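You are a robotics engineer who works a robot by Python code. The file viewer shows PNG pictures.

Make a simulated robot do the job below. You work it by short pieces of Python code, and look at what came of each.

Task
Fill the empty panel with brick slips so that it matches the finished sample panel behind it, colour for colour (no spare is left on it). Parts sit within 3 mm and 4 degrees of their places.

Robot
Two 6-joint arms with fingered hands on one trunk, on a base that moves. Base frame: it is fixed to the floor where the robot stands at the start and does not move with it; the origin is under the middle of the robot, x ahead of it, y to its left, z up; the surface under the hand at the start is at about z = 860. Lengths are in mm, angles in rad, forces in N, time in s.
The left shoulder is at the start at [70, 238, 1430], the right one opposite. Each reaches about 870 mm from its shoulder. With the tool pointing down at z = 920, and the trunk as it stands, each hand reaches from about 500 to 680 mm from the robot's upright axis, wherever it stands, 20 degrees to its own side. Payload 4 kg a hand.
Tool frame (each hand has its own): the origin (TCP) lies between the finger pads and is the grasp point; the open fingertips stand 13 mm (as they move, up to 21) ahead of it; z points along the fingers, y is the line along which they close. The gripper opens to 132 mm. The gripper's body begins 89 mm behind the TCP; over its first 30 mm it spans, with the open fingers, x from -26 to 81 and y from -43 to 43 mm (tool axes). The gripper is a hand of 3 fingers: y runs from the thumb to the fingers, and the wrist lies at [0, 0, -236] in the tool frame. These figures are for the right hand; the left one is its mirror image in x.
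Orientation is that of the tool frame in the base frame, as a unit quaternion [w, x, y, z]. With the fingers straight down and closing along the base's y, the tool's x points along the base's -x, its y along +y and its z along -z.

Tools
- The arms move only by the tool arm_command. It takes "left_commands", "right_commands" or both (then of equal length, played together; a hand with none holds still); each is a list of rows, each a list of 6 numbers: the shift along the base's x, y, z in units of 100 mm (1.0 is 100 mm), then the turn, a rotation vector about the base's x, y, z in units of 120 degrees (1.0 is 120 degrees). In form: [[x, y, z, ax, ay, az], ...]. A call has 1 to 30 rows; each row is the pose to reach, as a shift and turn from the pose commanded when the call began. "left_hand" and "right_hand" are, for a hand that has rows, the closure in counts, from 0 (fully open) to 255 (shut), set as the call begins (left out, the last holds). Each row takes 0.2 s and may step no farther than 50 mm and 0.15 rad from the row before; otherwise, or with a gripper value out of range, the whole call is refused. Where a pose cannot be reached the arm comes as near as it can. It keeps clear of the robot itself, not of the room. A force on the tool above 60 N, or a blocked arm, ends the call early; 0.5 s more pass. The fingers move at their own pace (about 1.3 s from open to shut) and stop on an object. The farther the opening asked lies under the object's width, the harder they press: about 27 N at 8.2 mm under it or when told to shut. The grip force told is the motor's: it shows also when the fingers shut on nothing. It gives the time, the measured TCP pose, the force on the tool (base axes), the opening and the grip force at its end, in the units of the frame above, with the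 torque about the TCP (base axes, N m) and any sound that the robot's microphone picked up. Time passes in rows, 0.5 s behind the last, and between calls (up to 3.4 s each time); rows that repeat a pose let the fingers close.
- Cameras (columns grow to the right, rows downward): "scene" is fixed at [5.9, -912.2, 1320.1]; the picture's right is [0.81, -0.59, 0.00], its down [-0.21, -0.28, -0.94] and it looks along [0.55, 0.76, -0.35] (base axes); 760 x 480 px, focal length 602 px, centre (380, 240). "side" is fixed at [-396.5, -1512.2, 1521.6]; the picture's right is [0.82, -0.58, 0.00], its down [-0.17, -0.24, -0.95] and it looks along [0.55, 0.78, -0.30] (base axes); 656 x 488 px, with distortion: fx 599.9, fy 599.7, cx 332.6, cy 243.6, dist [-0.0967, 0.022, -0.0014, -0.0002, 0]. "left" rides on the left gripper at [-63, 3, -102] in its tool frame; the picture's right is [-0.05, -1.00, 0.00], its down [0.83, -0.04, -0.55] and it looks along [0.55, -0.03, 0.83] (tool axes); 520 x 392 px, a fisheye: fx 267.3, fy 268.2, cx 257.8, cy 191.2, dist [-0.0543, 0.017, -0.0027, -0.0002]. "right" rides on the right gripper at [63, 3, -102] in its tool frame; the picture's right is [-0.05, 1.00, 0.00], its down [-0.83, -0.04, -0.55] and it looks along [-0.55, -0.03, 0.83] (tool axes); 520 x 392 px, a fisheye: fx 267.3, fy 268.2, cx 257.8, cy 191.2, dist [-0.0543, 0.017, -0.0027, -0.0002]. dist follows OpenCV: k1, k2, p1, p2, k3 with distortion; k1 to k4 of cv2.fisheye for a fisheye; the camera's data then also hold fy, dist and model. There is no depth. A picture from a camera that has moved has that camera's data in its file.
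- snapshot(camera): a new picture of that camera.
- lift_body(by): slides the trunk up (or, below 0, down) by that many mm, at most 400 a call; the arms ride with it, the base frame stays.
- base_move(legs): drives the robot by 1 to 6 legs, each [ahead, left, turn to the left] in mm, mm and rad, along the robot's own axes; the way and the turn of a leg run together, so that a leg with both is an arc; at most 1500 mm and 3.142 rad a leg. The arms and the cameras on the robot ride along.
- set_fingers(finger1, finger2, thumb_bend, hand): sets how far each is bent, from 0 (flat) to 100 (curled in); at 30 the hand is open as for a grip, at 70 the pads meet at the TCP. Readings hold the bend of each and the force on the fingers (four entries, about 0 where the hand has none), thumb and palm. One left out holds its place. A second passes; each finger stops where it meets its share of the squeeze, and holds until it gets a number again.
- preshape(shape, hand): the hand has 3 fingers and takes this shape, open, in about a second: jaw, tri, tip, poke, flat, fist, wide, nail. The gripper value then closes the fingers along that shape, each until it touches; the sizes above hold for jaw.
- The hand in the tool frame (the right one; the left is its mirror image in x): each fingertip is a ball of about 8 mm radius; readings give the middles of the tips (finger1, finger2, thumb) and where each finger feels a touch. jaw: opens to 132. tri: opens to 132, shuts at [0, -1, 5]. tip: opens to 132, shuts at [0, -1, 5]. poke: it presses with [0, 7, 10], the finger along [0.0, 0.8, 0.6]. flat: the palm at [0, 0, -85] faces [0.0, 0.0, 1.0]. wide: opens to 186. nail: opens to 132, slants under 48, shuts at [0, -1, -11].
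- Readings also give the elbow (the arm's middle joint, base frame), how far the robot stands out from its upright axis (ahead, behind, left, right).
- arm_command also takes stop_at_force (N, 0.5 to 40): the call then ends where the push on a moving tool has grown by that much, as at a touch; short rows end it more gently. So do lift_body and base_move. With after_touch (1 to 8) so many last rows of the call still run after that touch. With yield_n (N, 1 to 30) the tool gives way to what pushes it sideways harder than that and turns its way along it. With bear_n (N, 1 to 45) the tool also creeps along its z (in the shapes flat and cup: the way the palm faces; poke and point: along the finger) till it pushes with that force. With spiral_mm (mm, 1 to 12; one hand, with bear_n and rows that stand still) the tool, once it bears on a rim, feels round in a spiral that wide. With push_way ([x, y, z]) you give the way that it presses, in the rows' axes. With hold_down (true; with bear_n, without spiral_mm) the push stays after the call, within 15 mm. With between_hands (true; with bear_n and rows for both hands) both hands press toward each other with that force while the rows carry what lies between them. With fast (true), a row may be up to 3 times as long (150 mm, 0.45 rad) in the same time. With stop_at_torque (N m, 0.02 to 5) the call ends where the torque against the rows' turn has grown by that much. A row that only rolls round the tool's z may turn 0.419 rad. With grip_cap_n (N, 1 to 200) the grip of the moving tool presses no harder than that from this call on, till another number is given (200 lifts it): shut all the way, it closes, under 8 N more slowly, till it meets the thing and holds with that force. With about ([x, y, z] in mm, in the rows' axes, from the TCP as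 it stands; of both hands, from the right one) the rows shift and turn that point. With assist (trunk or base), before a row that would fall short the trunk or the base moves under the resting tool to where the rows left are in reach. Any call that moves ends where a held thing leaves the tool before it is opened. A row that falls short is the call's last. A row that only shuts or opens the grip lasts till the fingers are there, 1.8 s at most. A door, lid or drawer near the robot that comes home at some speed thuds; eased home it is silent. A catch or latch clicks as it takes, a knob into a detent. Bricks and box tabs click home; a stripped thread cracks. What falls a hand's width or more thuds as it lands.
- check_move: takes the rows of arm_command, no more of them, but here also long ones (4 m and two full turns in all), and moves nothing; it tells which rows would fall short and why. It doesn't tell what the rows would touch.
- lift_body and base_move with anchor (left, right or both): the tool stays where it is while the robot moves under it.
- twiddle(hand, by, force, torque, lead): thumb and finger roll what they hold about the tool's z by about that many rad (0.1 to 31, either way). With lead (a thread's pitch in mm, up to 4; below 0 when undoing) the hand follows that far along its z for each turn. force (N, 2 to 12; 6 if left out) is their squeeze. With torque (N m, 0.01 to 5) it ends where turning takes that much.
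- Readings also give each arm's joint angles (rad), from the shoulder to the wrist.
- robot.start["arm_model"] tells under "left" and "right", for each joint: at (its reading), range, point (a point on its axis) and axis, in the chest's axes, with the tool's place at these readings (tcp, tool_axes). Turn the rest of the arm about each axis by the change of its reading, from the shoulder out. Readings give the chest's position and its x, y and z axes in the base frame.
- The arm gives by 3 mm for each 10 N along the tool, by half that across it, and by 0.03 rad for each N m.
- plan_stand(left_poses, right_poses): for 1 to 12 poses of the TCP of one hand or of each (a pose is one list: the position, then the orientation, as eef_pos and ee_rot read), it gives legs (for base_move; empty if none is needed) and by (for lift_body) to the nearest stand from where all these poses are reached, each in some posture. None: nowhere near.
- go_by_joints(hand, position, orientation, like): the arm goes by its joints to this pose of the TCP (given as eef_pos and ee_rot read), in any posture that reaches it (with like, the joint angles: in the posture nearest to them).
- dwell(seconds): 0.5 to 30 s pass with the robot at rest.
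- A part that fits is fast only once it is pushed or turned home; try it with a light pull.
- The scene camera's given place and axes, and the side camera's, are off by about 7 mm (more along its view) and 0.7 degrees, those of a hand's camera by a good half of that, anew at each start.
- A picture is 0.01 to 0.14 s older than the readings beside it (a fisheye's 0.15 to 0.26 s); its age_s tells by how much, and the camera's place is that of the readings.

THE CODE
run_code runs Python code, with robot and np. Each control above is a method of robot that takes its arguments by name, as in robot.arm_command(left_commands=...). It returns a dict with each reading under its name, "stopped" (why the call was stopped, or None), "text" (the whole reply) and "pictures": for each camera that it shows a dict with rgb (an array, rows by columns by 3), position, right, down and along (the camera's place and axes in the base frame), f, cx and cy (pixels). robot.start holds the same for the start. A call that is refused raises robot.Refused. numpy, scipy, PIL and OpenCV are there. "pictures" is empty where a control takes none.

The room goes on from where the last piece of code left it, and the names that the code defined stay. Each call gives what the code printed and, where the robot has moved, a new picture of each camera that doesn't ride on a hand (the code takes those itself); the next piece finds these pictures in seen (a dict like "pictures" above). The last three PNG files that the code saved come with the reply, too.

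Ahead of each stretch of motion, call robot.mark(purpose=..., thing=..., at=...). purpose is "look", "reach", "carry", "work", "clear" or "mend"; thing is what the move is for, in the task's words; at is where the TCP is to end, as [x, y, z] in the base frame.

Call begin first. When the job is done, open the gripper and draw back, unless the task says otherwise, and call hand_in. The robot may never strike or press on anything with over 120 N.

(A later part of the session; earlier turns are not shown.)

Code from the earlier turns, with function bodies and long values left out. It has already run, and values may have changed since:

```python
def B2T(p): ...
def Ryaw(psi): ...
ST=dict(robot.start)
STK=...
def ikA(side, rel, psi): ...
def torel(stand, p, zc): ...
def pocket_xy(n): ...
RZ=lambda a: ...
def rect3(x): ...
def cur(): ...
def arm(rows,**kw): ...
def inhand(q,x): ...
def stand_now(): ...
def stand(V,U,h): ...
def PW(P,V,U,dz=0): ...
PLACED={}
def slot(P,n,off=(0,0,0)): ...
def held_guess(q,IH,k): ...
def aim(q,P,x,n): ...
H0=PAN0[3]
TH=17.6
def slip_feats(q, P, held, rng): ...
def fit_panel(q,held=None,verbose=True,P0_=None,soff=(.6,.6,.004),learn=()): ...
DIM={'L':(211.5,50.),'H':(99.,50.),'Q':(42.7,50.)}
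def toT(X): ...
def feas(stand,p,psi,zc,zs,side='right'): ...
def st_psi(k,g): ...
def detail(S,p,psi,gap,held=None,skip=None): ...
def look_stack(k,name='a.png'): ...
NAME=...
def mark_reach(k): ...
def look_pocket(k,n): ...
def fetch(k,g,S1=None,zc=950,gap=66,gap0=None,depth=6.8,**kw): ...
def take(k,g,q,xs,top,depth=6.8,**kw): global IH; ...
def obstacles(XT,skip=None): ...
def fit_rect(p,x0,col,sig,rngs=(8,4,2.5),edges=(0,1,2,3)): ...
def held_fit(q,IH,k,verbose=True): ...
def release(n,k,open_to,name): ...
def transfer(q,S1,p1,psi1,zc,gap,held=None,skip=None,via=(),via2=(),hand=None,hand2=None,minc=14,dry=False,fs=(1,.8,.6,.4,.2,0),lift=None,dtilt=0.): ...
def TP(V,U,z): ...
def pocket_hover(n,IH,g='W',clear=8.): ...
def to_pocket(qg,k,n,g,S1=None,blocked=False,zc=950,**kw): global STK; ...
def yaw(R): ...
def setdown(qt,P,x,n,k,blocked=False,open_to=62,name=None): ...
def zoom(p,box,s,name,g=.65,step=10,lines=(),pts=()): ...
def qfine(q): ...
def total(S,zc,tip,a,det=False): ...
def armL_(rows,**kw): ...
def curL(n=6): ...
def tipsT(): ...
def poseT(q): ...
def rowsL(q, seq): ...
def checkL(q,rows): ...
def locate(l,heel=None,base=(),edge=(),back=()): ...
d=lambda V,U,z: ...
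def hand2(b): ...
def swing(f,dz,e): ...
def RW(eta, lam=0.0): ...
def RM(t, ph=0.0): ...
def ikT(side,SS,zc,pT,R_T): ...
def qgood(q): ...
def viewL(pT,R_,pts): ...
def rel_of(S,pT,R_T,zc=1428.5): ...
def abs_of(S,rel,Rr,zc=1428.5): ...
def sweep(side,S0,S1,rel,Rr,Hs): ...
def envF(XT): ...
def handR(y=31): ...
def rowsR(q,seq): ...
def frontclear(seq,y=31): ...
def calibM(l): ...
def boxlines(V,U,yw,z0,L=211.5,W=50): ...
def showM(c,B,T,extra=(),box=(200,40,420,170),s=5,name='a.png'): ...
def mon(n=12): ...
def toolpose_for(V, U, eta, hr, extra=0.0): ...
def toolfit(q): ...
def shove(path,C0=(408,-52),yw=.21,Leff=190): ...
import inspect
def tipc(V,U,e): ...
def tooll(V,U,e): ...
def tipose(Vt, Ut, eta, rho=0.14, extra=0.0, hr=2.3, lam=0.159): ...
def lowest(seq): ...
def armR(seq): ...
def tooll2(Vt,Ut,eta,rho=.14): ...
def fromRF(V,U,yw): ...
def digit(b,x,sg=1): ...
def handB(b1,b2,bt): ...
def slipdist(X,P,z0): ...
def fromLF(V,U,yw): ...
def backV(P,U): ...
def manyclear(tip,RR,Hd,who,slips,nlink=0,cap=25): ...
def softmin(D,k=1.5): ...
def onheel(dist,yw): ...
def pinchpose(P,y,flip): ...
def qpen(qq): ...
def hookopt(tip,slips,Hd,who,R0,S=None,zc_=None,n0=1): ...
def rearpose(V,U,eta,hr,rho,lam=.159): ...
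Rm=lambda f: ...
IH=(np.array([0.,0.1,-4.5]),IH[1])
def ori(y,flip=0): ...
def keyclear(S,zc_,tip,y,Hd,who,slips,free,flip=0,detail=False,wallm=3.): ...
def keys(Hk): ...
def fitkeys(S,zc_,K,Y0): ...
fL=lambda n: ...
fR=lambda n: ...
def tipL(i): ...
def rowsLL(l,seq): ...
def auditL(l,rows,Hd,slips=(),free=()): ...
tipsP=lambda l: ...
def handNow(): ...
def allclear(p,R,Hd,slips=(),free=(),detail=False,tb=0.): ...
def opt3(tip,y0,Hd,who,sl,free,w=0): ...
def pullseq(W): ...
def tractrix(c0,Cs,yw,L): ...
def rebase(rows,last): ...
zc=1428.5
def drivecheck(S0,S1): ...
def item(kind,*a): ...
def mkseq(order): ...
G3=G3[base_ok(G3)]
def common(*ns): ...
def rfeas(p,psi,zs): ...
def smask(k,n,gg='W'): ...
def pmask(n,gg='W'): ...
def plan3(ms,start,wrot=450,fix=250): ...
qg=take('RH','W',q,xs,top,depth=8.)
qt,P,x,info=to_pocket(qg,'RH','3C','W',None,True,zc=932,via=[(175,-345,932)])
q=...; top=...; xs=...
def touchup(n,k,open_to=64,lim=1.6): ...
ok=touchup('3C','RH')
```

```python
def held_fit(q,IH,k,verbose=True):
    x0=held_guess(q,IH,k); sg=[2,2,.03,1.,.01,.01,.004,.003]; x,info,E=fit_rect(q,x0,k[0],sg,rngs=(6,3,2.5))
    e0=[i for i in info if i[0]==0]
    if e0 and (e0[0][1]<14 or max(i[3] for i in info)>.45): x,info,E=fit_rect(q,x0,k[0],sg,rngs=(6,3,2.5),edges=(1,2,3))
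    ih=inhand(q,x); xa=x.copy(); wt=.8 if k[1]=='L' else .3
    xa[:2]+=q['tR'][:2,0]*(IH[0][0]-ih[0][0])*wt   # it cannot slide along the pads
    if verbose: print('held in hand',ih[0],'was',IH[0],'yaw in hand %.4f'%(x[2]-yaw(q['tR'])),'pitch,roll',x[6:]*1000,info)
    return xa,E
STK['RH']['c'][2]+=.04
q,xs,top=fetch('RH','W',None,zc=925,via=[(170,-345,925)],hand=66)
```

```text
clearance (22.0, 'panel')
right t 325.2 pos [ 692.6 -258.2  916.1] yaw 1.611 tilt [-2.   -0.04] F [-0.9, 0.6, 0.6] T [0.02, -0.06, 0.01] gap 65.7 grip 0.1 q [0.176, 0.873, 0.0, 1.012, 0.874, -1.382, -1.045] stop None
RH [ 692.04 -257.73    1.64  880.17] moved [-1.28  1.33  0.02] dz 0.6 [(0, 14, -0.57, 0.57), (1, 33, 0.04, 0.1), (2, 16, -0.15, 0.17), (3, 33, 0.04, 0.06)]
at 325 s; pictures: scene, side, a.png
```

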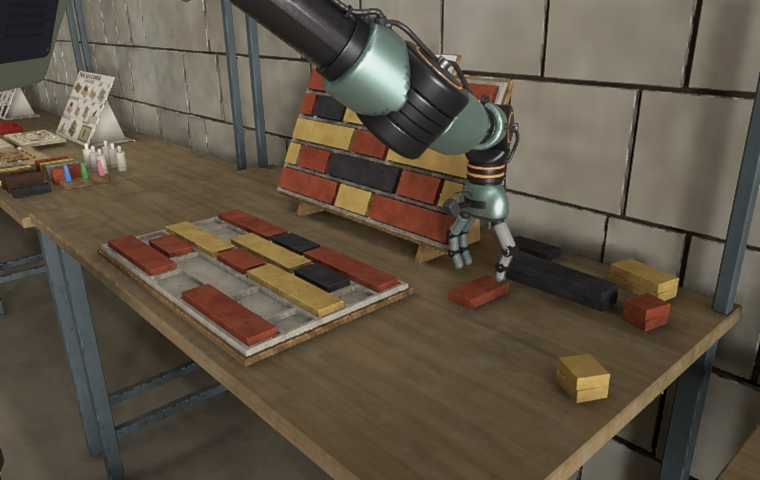

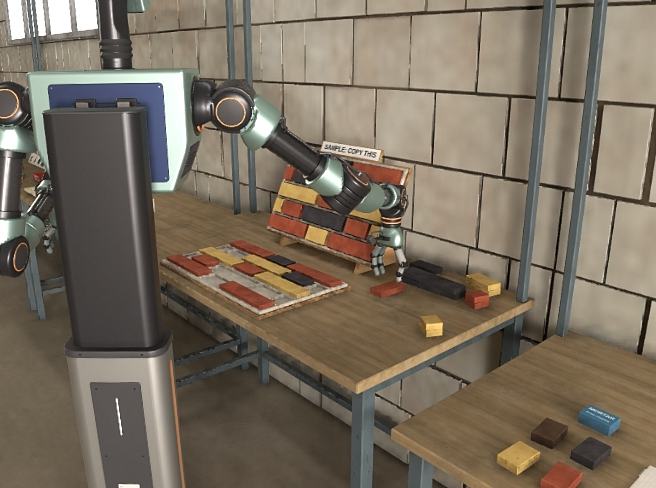

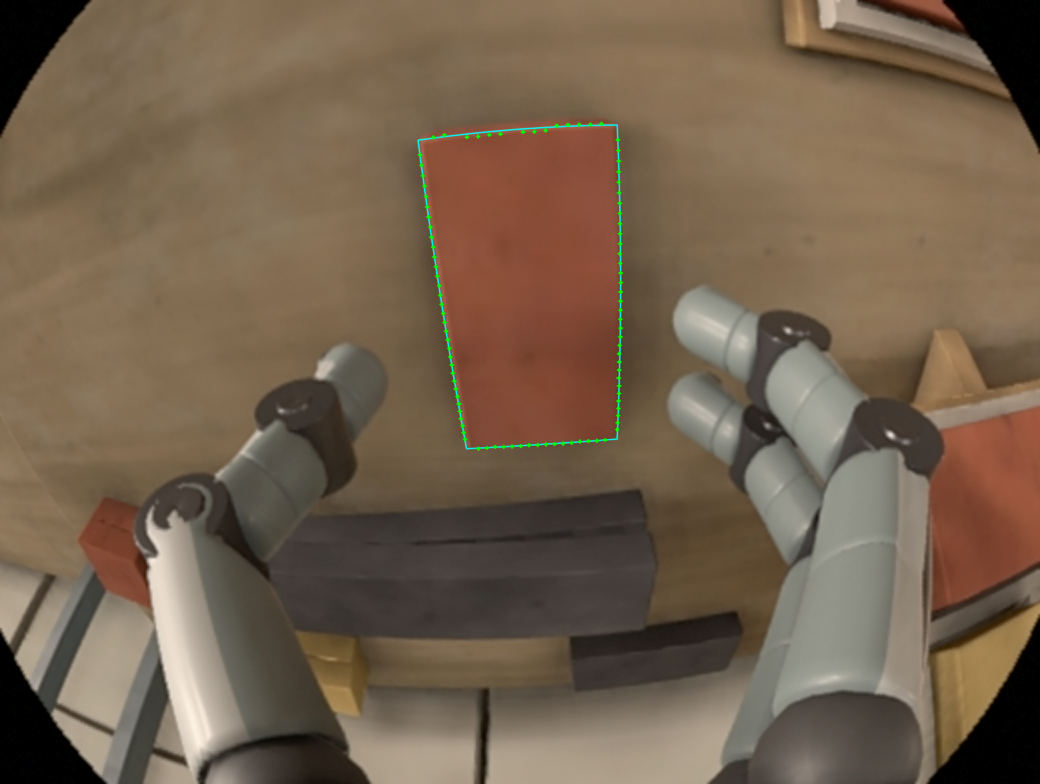

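```python
qg=take('RH','W',q,xs,top,depth=7.4)
assert ST['right_grasp_force']>20 and abs(IH[0][0])<4 and IH[0][2]<-1.0
qt,P,x,info=to_pocket(qg,'RH','2R','W',None,True,zc=930,via=[(175,-350,930)])
```

```text
grasp shift [ -1.08   0.82 -38.75] 0.030
right t 326.5 pos [ 691.7 -256.9  878.4] yaw 1.643 tilt [-4.   -0.14] F [0.1, 0.9, -0.8] T [0.01, 0.03, -0.02] gap 65.7 grip 0.0 q [0.257, 0.791, 0.0, 0.845, 0.796, -1.307, -1.162] stop None
right t 327.5 pos [ 691.6 -258.2  876.7] yaw 1.643 tilt [-4.   -0.14] F [0.1, -0.7, -0.2] T [0.03, -0.02, 0.0] gap 45.9 grip 27.0 q [0.255, 0.791, 0.0, 0.845, 0.798, -1.306, -1.162] stop None
in hand [-0.24 -0.02 -2.81] yaw 0.0001 [(0, 16, -1.56, 1.56), (1, 19, 0.21, 0.21), (2, 16, -0.29, 0.29), (3, 26, 0.11, 0.12)] tips [[11.9, 30.1, 4.2], [-11.6, 31.6, 5.1], [-0.4, -30.3, 2.9]] [11.9, 11.6, 0.0, 0.0, 23.6, 0.0]
clearance (21.0, 'panel')
right t 331.9 pos [369.5 -84.  909.4] yaw 0.110 tilt [-0.16  2.82] F [-0.7, -0.4, -2.7] T [0.0, 0.02, -0.01] gap 45.3 grip 27.2 q [-0.126, 0.12, 0.0, 1.913, 0.126, -1.782, 0.923] stop None
panel dV,dU [1.27 0.11] dz 0.80 dyaw -0.0028 tilt [-0.96  0.73] sd [0.73 0.92 0.42] ribs 0 0 slip pts 57 med [0.14]
held in hand [-1.53  0.13 -1.77] was [-0.24 -0.02 -2.81] yaw in hand -0.0001 pitch,roll [-0.31  4.42] [(1, 16, 0.01, 0.06), (2, 16, 0.0, 0.24), (3, 25, 0.02, 0.08)]
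aim [0.51 1.41] -0.0035 underside 13.2
at 332 s; pictures: scene, side, a.png, b.png
```

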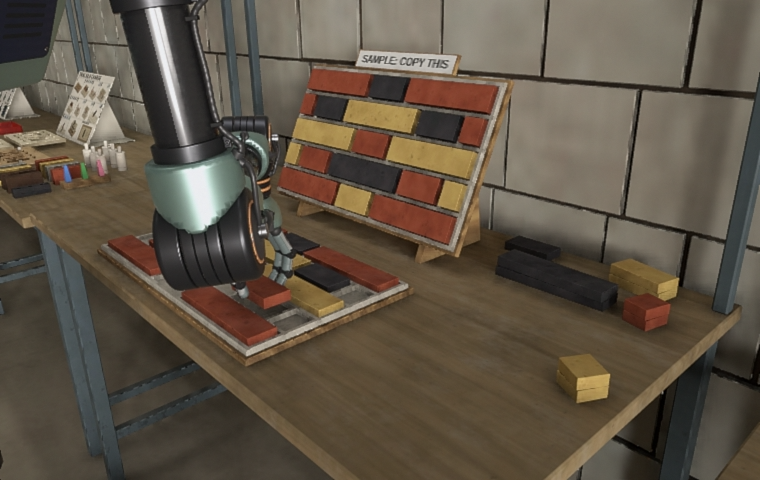

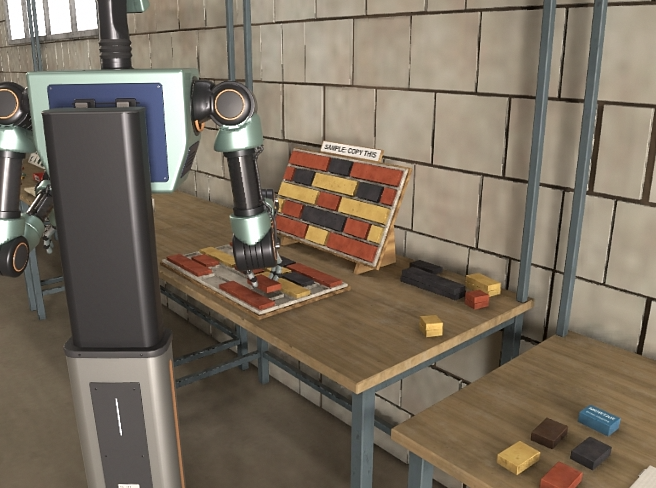

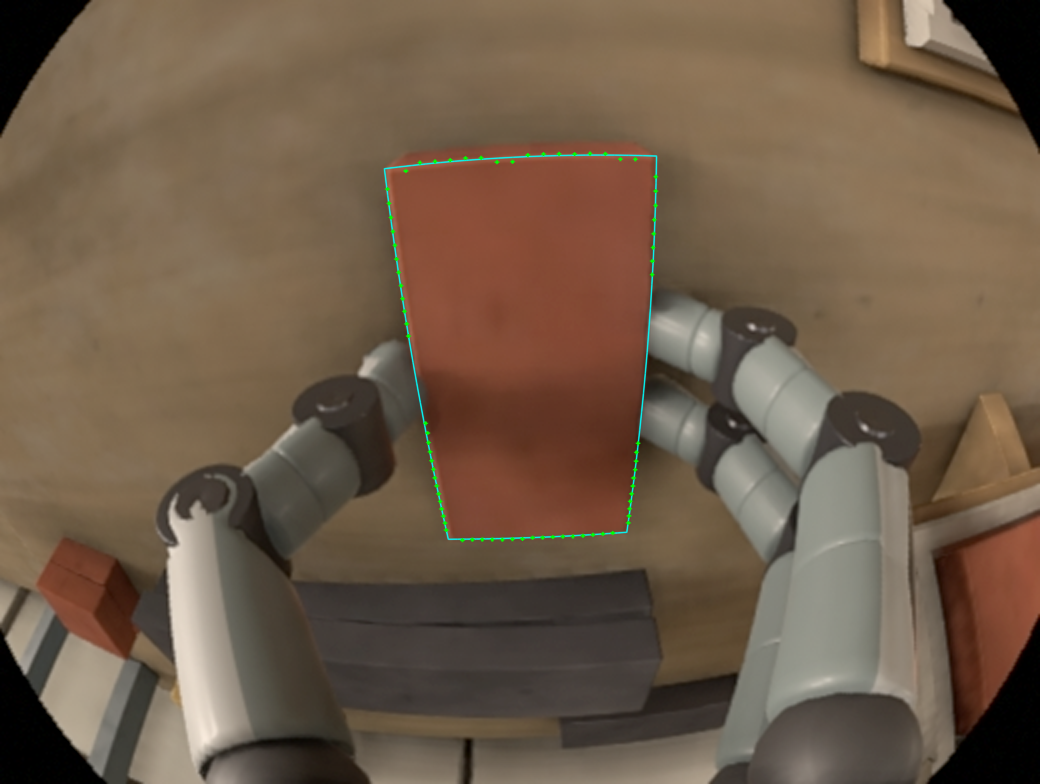

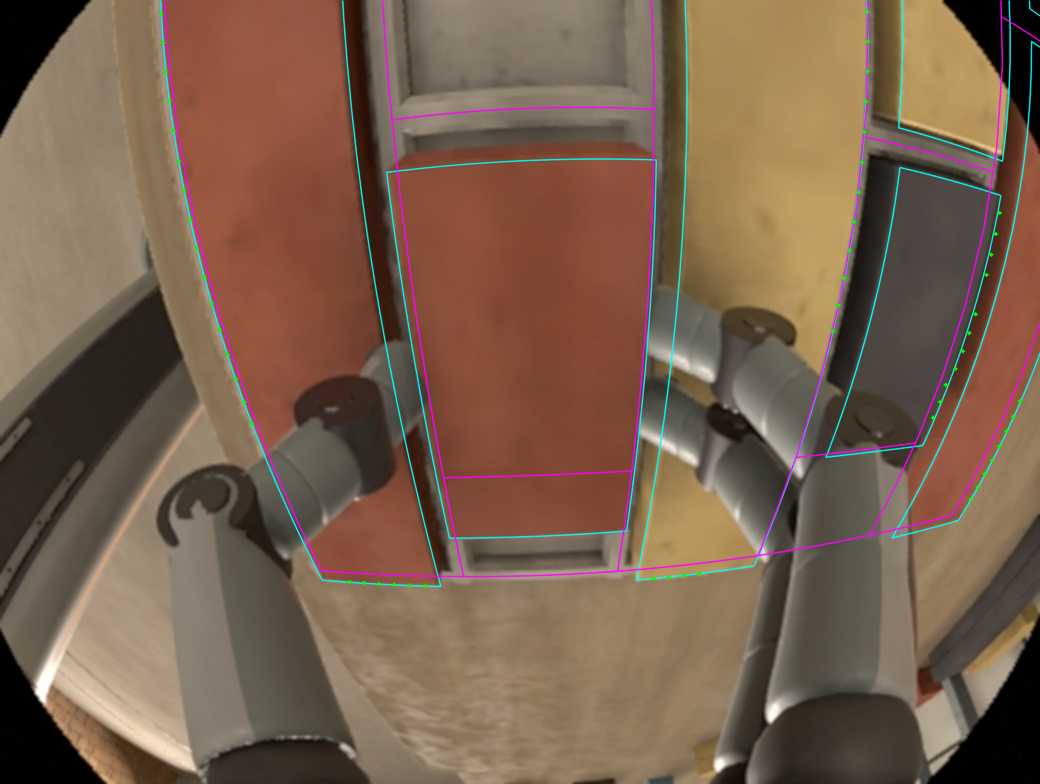

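```python
ok=setdown(qt,P,x,'2R','RH',blocked=True,open_to=64); print(ok)
```

```text
set: shift [0.51 1.41] -0.0035 dz -5.2 underside then 7.9 over the ribs
right t 332.7 pos [371.4 -82.2 904.3] yaw 0.110 tilt [-1.49  1.33] F [1.3, 0.7, -1.3] T [0.02, -0.01, 0.01] gap 45.3 grip 26.9 q [-0.12, 0.119, 0.0, 1.887, 0.122, -1.765, 0.92] stop None
panel dV,dU [1.47 0.35] dz 0.51 dyaw -0.0017 tilt [-0.77  0.85] sd [0.73 0.93 0.41] ribs 0 0 slip pts 54 med [0.16]
held in hand [-1.53  0.15 -1.73] was [-0.24 -0.02 -2.81] yaw in hand 0.0001 pitch,roll [-0.36  5.23] [(1, 16, 0.07, 0.09), (2, 16, 0.01, 0.24), (3, 25, 0.03, 0.09)]
left over [-1.11 -0.21] -0.0031 underside 7.5
right t 333.9 pos [372.2 -82.3 904.9] yaw 0.110 tilt [-0.16  2.82] F [-1.1, -0.6, 1.4] T [0.01, -0.07, 0.01] gap 62.9 grip 0.1 q [-0.12, 0.117, 0.0, 1.888, 0.122, -1.765, 0.92] stop None
panel dV,dU [1.99 0.26] dz 1.48 dyaw -0.0019 tilt [-0.67  0.94] sd [0.73 0.78 0.34] ribs 0 1 slip pts 78 med [0.19, 0.14]
laid 2R [-1.53 -0.1   0.01] 0.0058
  own fit dz -0.1 [-1.55 -0.03] [(0, 16, -2.01, 2.01), (1, 33, 0.08, 0.12), (2, 16, -0.14, 0.14), (3, 33, 0.09, 0.12)]
True
at 334 s; pictures: scene, side, a.png
```

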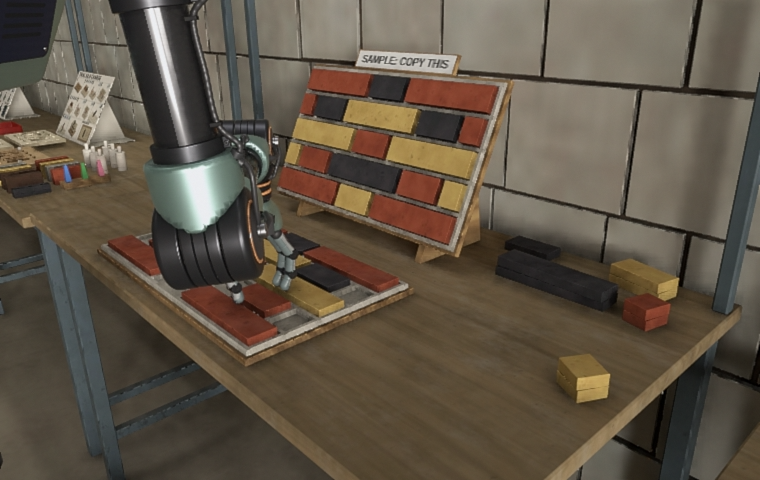

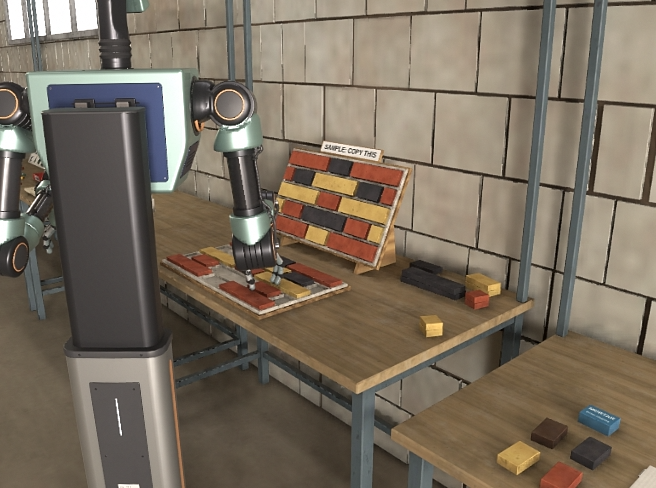

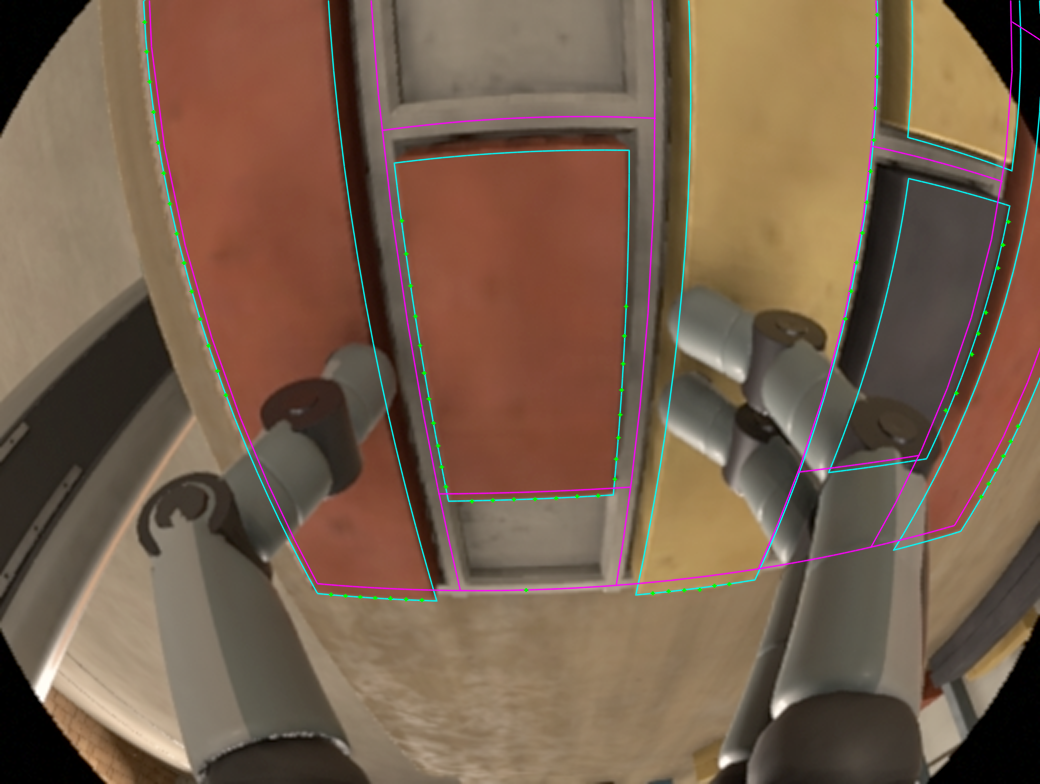

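```python
PLACED['2R']=(-.4,-.1,.004)
src=inspect.getsource(obstacles).replace("'wall':538-","'wall':533-"); exec(src)
m=smask('YH',2); print(G3[m].round(2).tolist())
S1=stand(-252,-280,.65); print(ikA('right',torel(S1,np.r_[STK['YH']['c'][:2],935],zc),st_psi('YH','W')-S1[2]).round(2),ikA('right',torel(S1,np.r_[STK['YH']['c'][:2],893],zc),st_psi('YH','W')-S1[2]).round(2))
assert drivecheck(stand_now(),S1)
q=cur(); transfer(q,S1,np.r_[STK['YH']['c'][:2],935],st_psi('YH','W'),945,66,skip='YH',dry=True)
```

```text
[[-250.0, -290.0, 0.6], [-250.0, -290.0, 0.65], [-250.0, -280.0, 0.65], [-240.0, -300.0, 0.55], [-240.0, -290.0, 0.55], [-240.0, -290.0, 0.6], [-240.0, -290.0, 0.65], [-240.0, -280.0, 0.55], [-240.0, -280.0, 0.6], [-240.0, -270.0, 0.55], [-240.0, -270.0, 0.6], [-240.0, -260.0, 0.6], [-240.0, -250.0, 0.6], [-230.0, -300.0, 0.45], [-230.0, -300.0, 0.5], [-230.0, -290.0, 0.45], [-230.0, -290.0, 0.5], [-230.0, -280.0, 0.5], [-230.0, -270.0, 0.5], [-230.0, -260.0, 0.5]]
[[ 0.19  0.92  0.    0.97  0.92 -1.39  0.43]] [[ 0.28  0.83  0.    0.79  0.82 -1.31  0.34]]
base ok True left {}
clearance (2.4, 'wall') share before the drive 1
Traceback (most recent call last):
  File "code220", line 7, in <module>
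    q=cur(); transfer(q,S1,np.r_[STK['YH']['c'][:2],935],st_psi('YH','W'),945,66,skip='YH',dry=True)
             ~~~~~~~~^^^^^^^^^^^^^^^^^^^^^^^^^^^^^^^^^^^^^^^^^^^^^^^^^^^^^^^^^^^^^^^^^^^^^^^^^^^^^^^
  File "code63", line 22, in transfer
    c,f,first,sm=best; print('clearance',c,'share before the drive',f); assert c[0]>=minc
                                                                               ^^^^^^^^^^
AssertionError
at 334 s; pictures: none, as the robot has not moved
```

```python
psY=st_psi('YH','W'); transfer(q,S1,TP(390,-535,945),psY,945,64,skip='YH',dry=True)
pT=toT(np.r_[STK['YH']['c'][:2],935])[0]; Hh=handR(40); print(pT,'wall gap',(533-((pT+Hh[:,:3]@Ryaw(psY-H0).T)[:,0]+Hh[:,3])).min())
mark_reach('YH'); transfer(q,S1,np.r_[STK['YH']['c'][:2],936]-RZ(H0)@[4,0,0],psY,945,64,skip='YH',via2=[(390,-535,945)],minc=5)
q,xs,top=look_stack('YH'); print(B2T(xs[:2]))
```

```text
clearance (34.8, 'KL') share before the drive 1
[ 461.44 -557.4   935.  ] wall gap 7.4463536132975605
clearance (6.6, 'wall') share before the drive 1
right t 336.5 pos [ 631.4 -274.9  943.9] yaw 0.083 tilt [-3.06  5.53] F [-0.1, 0.6, -0.1] T [0.03, 0.03, 0.01] gap 63.8 grip 0.1 q [-0.246, 1.122, 0.0, 1.443, 1.161, -1.267, 0.785] stop None
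drive [ 190.61 -169.63   -0.24] aim [ 194.   -215.74    0.76] got [195.0, -212.8, 0.755] t 338.9 stop None
right t 340.7 pos [ 928.9 -412.2  937. ] yaw -0.147 tilt [1.93 6.95] F [0.4, -0.8, -0.3] T [0.0, -0.01, 0.02] gap 63.8 grip 0.0 q [0.162, 0.93, 0.0, 1.025, 0.937, -1.398, 0.461] stop None
YH [ 933.63 -412.04   -0.14  899.71] moved [0.34 2.16 0.01] dz 2.5 [(0, 16, -0.37, 0.37), (1, 33, 0.17, 0.25), (2, 16, -0.3, 0.3), (3, 33, 0.16, 0.25)]
[ 462.01 -555.29]
at 341 s; pictures: scene, side, a.png
```

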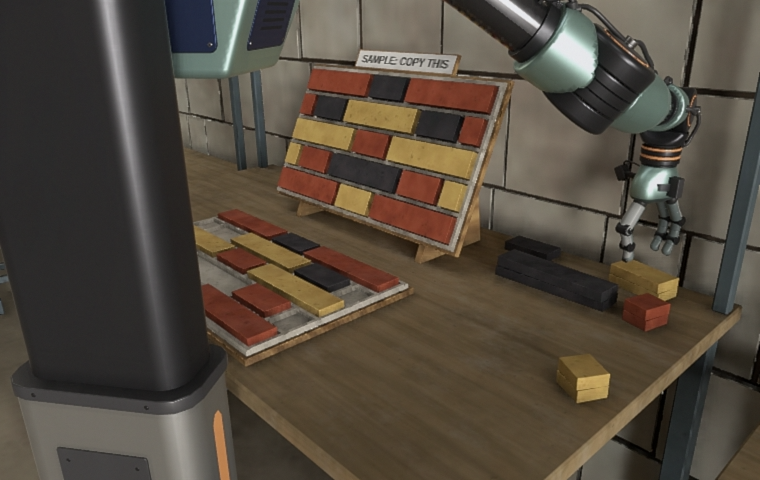

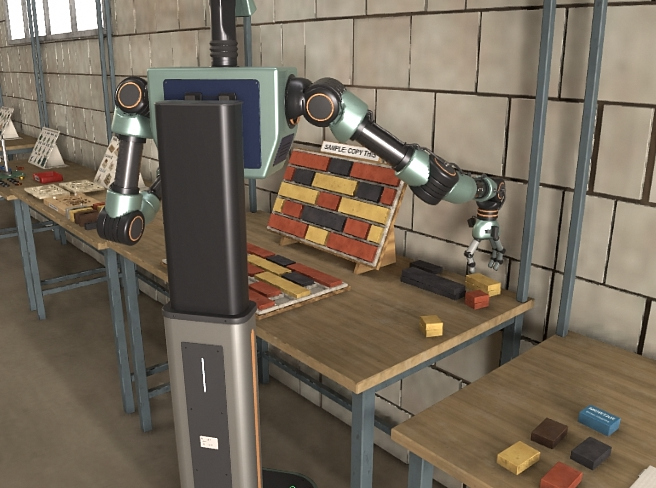

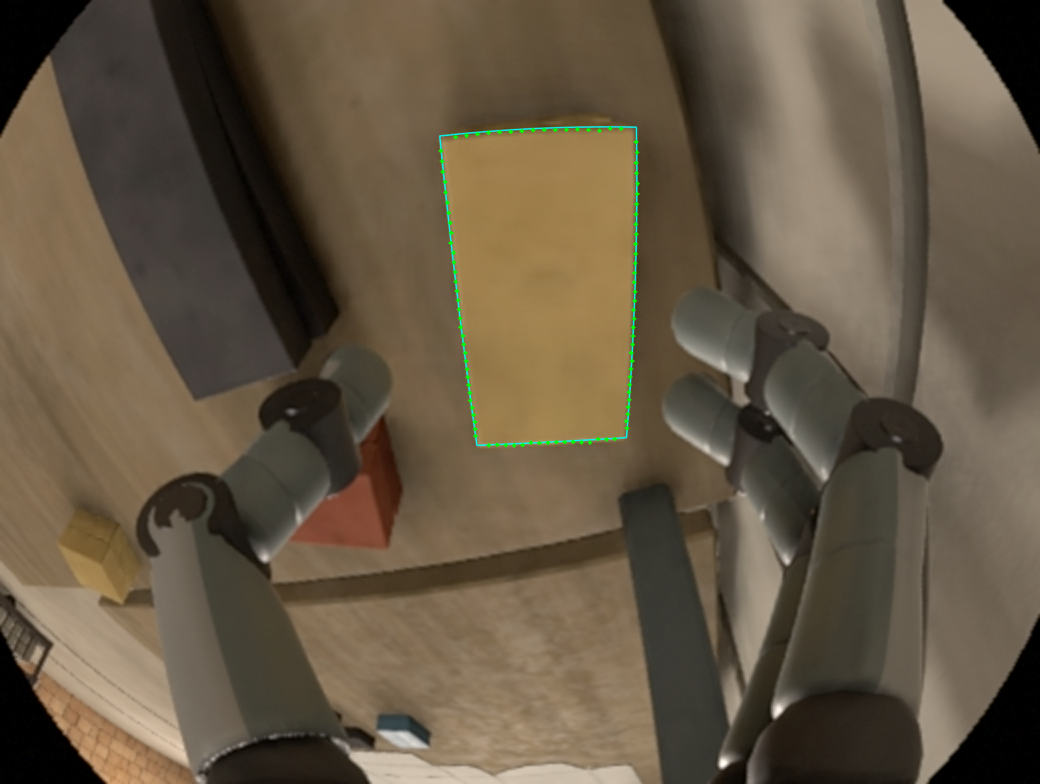

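```python
S1=stand(-540,-20,.65); assert feas(S1,pocket_xy('1C'),H0,zc,(892,935))[0] and drivecheck(stand_now(),S1)
qg=take('YH','W',q,xs,top,depth=8.)
assert ST['right_grasp_force']>20 and abs(IH[0][0])<4 and IH[0][2]<-1.0
print(detail(stand_now(),np.r_[qg['tp'][:2],935],psY,46,(99,50),'YH'))
qt,P,x,info=to_pocket(qg,'YH','1C','W',S1,False,zc=940,via=[(380,-520,945)],minc=6)
```

```text
base ok True left {}
grasp shift [  5.35   0.27 -41.87] 0.011
right t 341.8 pos [ 933.4 -411.7  894.4] yaw -0.140 tilt [-3.74  7.35] F [0.3, -0.2, 0.9] T [0.01, 0.0, 0.06] gap 63.8 grip 0.0 q [0.286, 0.829, 0.0, 0.806, 0.824, -1.325, 0.335] stop None
right t 342.9 pos [ 933.4 -411.9  893.9] yaw -0.137 tilt [0.39 5.64] F [-0.2, -0.1, 0.3] T [0.01, -0.04, 0.04] gap 45.3 grip 26.4 q [0.286, 0.829, 0.0, 0.806, 0.824, -1.321, 0.335] stop None
in hand [ 0.04  0.35 -3.94] yaw 0.0013 [(0, 16, -0.21, 0.21), (1, 17, 0.95, 0.95), (2, 16, -0.36, 0.36), (3, 25, 0.26, 0.26)] tips [[11.4, 30.1, 4.3], [-12.2, 30.4, 4.2], [0.0, -30.2, 3.1]] [11.9, 11.8, 0.0, 0.1, 24.0, 0.0]
{'wall': 5}
clearance (4.9, 'wall') share before the drive 0.6
Traceback (most recent call last):
  File "code222", line 6, in <module>
    qt,P,x,info=to_pocket(qg,'YH','1C','W',S1,False,zc=940,via=[(380,-520,945)],minc=6)
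                ~~~~~~~~~^^^^^^^^^^^^^^^^^^^^^^^^^^^^^^^^^^^^^^^^^^^^^^^^^^^^^^^^^^^^^^
  File "code82", line 11, in to_pocket
    try: transfer(qg,S1,tgt,psi,zc,held[1]-5,held,**kw)
         ~~~~~~~~^^^^^^^^^^^^^^^^^^^^^^^^^^^^^^^^^^^^^^
  File "code63", line 22, in transfer
    c,f,first,sm=best; print('clearance',c,'share before the drive',f); assert c[0]>=minc
                                                                               ^^^^^^^^^^
AssertionError
at 343 s; pictures: scene, side, a.png
```

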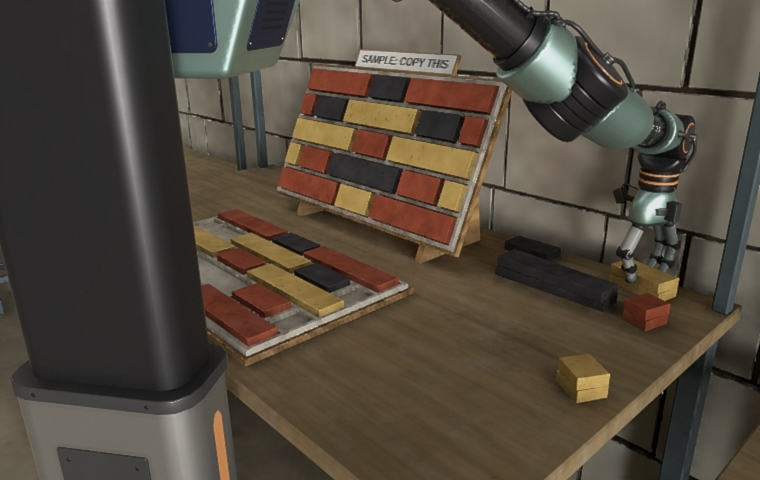

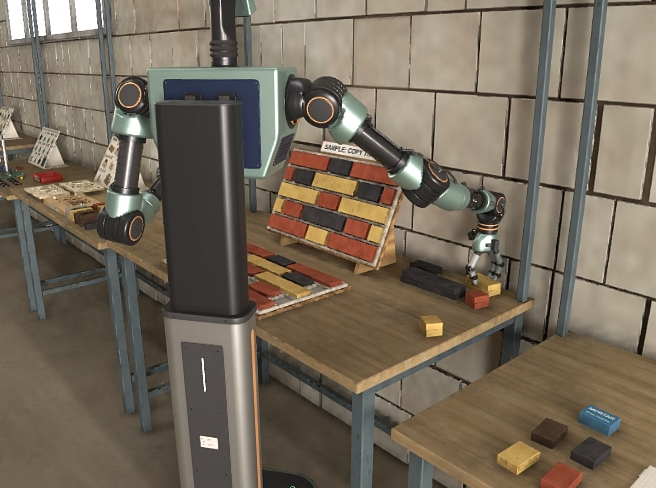

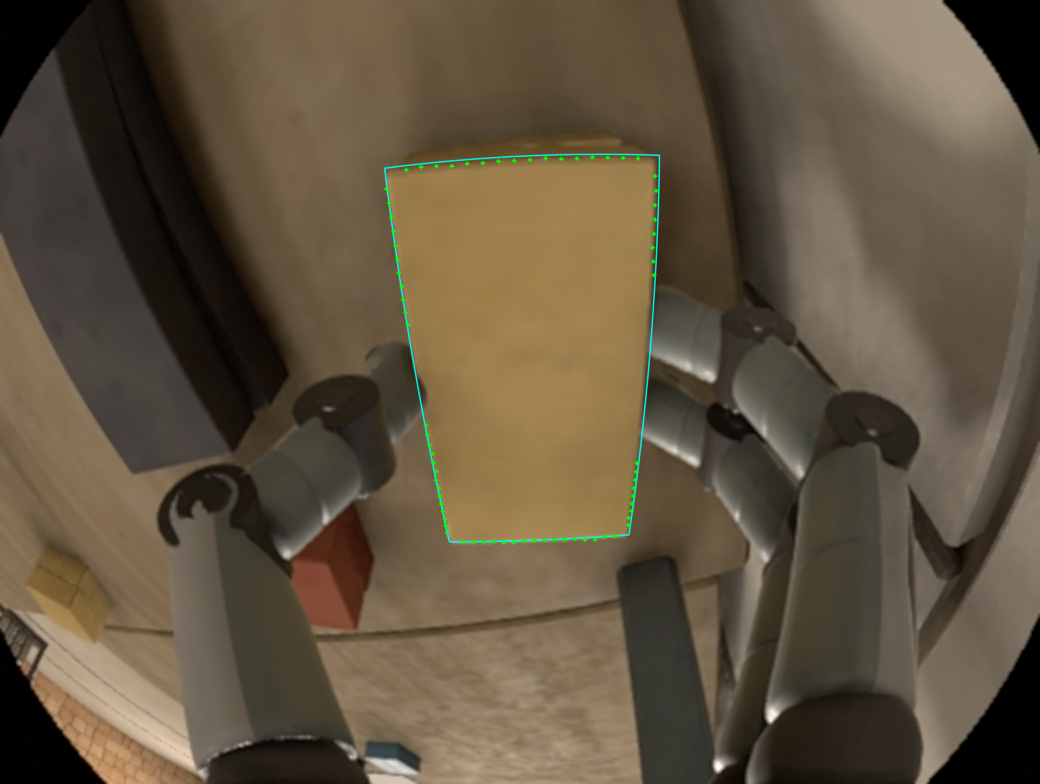

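```python
def drytail(qg,v,k,n,gg,S1,zc_,blocked,**kw):
    tgt,psi=pocket_hover(n,IH,gg,clear=14. if blocked else 7.); L_,W_=DIM[k[1]]; fq=dict(qg); fq['tp']=TP(*v)
    for f in (1,.8,.6,.4,.2,0):
        try: transfer(fq,S1,tgt,psi,zc_,W_-5,(L_,W_),dry=True,fs=(f,),lift=v[2],minc=18,**kw); return f
        except AssertionError: pass
f=drytail(qg,(380,-520,945),'YH','1C','W',S1,940,False); print(f,STK['YH']['n'])
qt,P,x,info=to_pocket(qg,'YH','1C','W',S1,False,zc=940,via=[(380,-520,945)],minc=4,fs=(f,))
```

```text
clearance (2.7, 'sample') share before the drive 1
clearance (2.4, 'sample') share before the drive 0.8
clearance (14.2, 'sample') share before the drive 0.6
clearance (20.9, 'sample') share before the drive 0.4
0.4 2
clearance (4.9, 'wall') share before the drive 0.4
right t 345.1 pos [ 749.8 -293.6  946.1] yaw -0.040 tilt [4.44 9.81] F [0.4, 0.3, -1.5] T [-0.02, 0.01, 0.04] gap 45.2 grip 26.5 q [-0.291, 0.913, 0.0, 1.88, 0.866, -1.466, 1.037] stop None
drive [-75.28 379.62   0.  ] aim [-120.48   11.52    0.76] got [-122.7, 12.7, 0.757] t 347.8 stop None
right t 350.1 pos [286.4  75.7 901.5] yaw 0.113 tilt [-0.32  5.65] F [-0.3, 0.5, -1.5] T [0.0, 0.01, 0.0] gap 45.2 grip 27.2 q [-0.236, -0.014, 0.0, 1.991, -0.01, -1.749, 0.634] stop None
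panel dV,dU [1.63 0.02] dz 0.69 dyaw 0.0003 tilt [0.41 0.26] sd [0.61 2.98 0.42] ribs 0 0 slip pts 57 med [0.1]
held in hand [-2.42  0.8  -2.31] was [ 0.04  0.35 -3.94] yaw in hand 0.0065 pitch,roll [-0.76 -0.81] [(1, 16, 0.05, 0.12), (2, 16, -0.03, 0.44), (3, 26, 0.09, 0.18)]
aim [3.8  2.22] -0.0098 underside 5.1
at 350 s; pictures: scene, side, b.png
```

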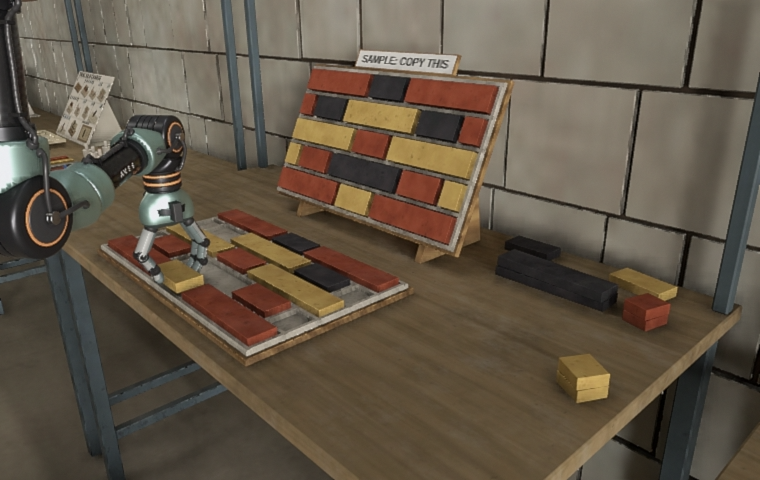

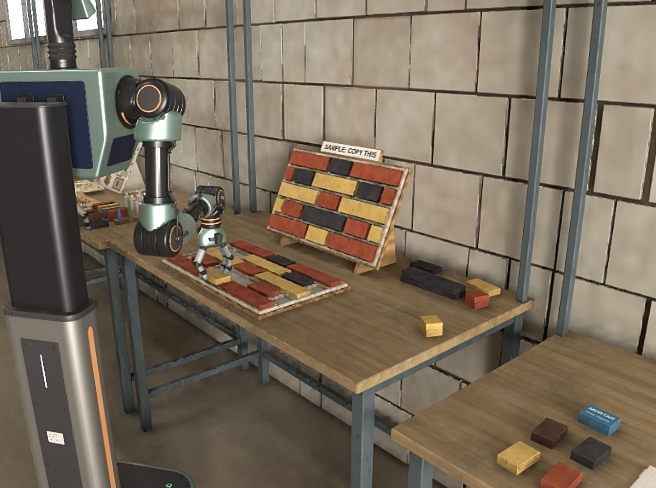

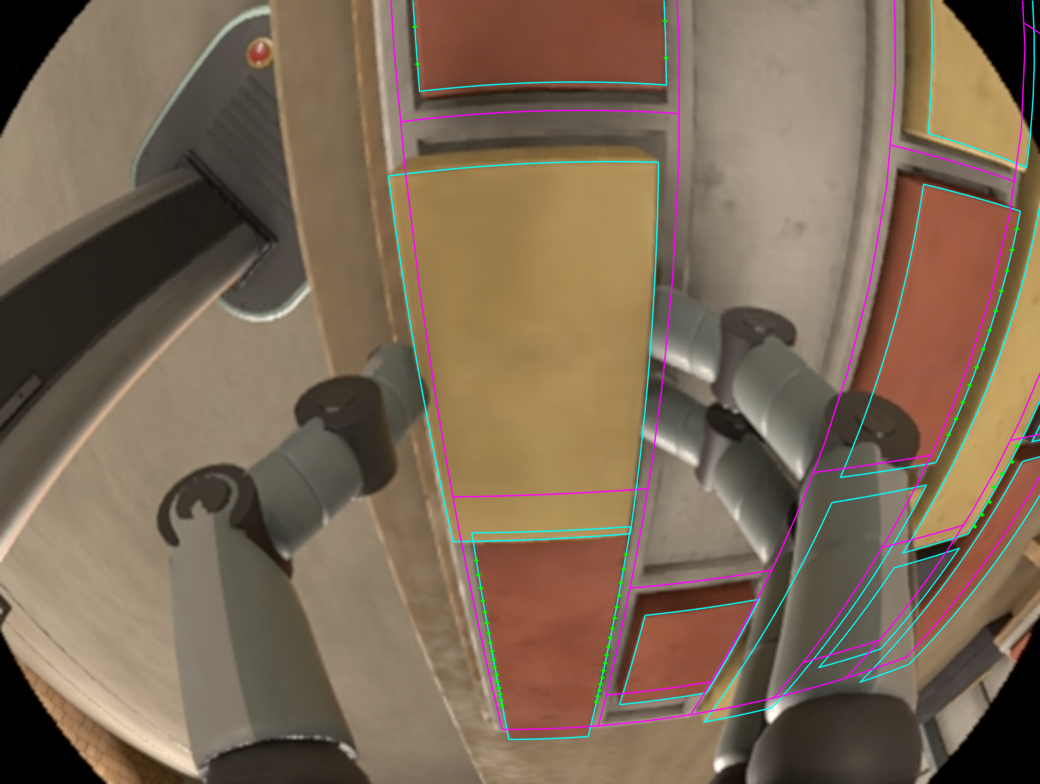

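```python
ln=[rect3(slot(P,'1L',PLACED['1L']))[[0,1,2,3,0]],[PW(P,-156,56.1),PW(P,-94,56.1)],[PW(P,-156,56.1-3),PW(P,-94,56.1-3)],[PW(P,-156,56.1+3),PW(P,-94,56.1+3)]]
zoom(qt,(180,20,360,110),6,'a.png',g=.7,lines=ln); zoom(qt,(180,20,360,110),6,'b.png',g=.7)
```

```text
at 350 s; pictures: a.png, b.png
```

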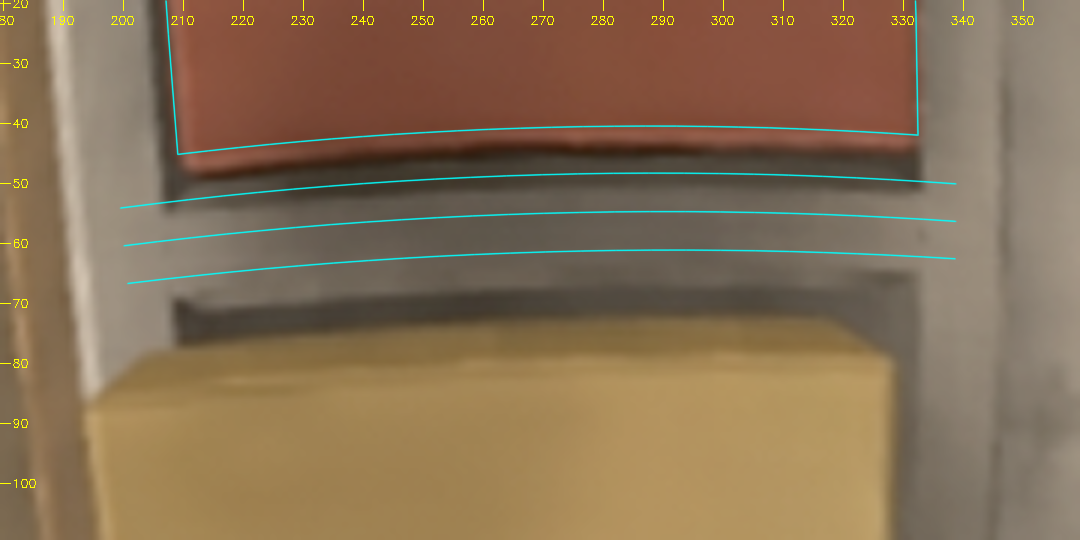

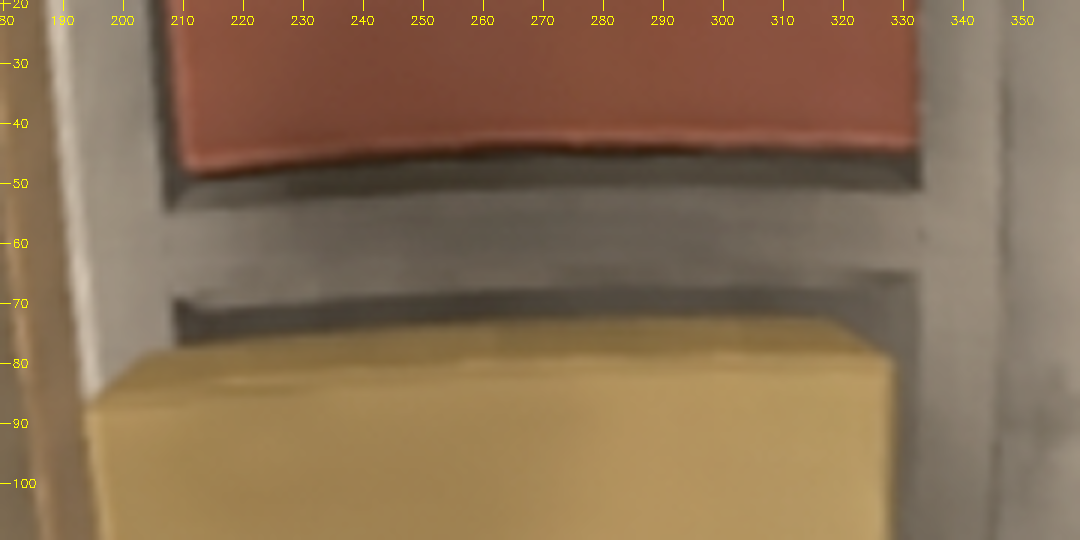

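```python
exec(inspect.getsource(slip_feats).replace("@nrm>-4: continue","@nrm>(5 if e in(0,2) else -4): continue"))
qt,P,x,info=look_pocket('YH','1C'); print(info['sd'][:3],[(n,e,len(o)) for n,e,o in info['SF']])
if info['sd'][1]<1.1: ok=setdown(qt,P,x,'1C','YH',blocked=False,open_to=64); print(ok)
```

```text
panel dV,dU [ 1.57 -1.82] dz 0.80 dyaw -0.0005 tilt [0.48 0.92] sd [0.52 0.49 0.42] ribs 0 0 slip pts 72 med [0.13]
held in hand [-2.19  0.79 -2.36] was [ 0.04  0.35 -3.94] yaw in hand 0.0071 pitch,roll [ 0.08 -0.94] [(1, 16, 0.01, 0.13), (2, 16, -0.02, 0.34), (3, 26, 0.05, 0.23)]
aim [4.02 0.31] -0.0111 underside 5.0
[0.52 0.49 0.42] [('1R', 1, 18), ('1R', 3, 17), ('3L', 2, 7), ('4C', 1, 7), ('1L', 1, 2), ('1L', 2, 7), ('1L', 3, 2), ('3C', 1, 12)]
set: shift [4.02 0.31] -0.0111 dz -6.6 underside then -1.6 over the ribs
right t 351.1 pos [290.1  76.5 895. ] yaw 0.099 tilt [1.34 1.48] F [-0.3, -0.4, -1.0] T [-0.03, 0.0, 0.02] gap 45.2 grip 27.0 q [-0.222, -0.005, 0.0, 1.958, -0.002, -1.735, 0.653] stop None
panel dV,dU [ 0.21 -0.61] dz 0.15 dyaw -0.0000 tilt [0.36 1.43] sd [0.41 0.48 0.37] ribs 1 0 slip pts 71 med [0.16, 0.13]
held in hand [-3.44  0.54 -2.5 ] was [ 0.04  0.35 -3.94] yaw in hand 0.0027 pitch,roll [-0.52  1.32] [(1, 17, 0.04, 0.12), (2, 16, -0.04, 0.16), (3, 25, 0.07, 0.12)]
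left over [-1.67  1.37] 0.0085 underside -0.6
right t 352.3 pos [290.2  76.6 895.3] yaw 0.099 tilt [1.2  4.31] F [-0.3, -0.1, -0.3] T [0.0, 0.0, -0.01] gap 63.7 grip 0.1 q [-0.222, -0.003, 0.0, 1.958, -0.002, -1.733, 0.653] stop None
panel dV,dU [ 0.52 -0.87] dz 1.25 dyaw -0.0015 tilt [-0.3   0.89] sd [0.5  0.48 0.29] ribs 0 0 slip pts 102 med [0.2]
laid 1C [ 0.8  -1.08 -0.01] -0.0055
  own fit dz 0.7 [0.73 1.44] [(0, 16, -0.15, 0.16), (1, 33, 0.04, 0.17), (2, 14, -2.29, 2.29), (3, 33, 0.29, 0.37)]
True
at 352 s; pictures: scene, side, b.png, a.png
```

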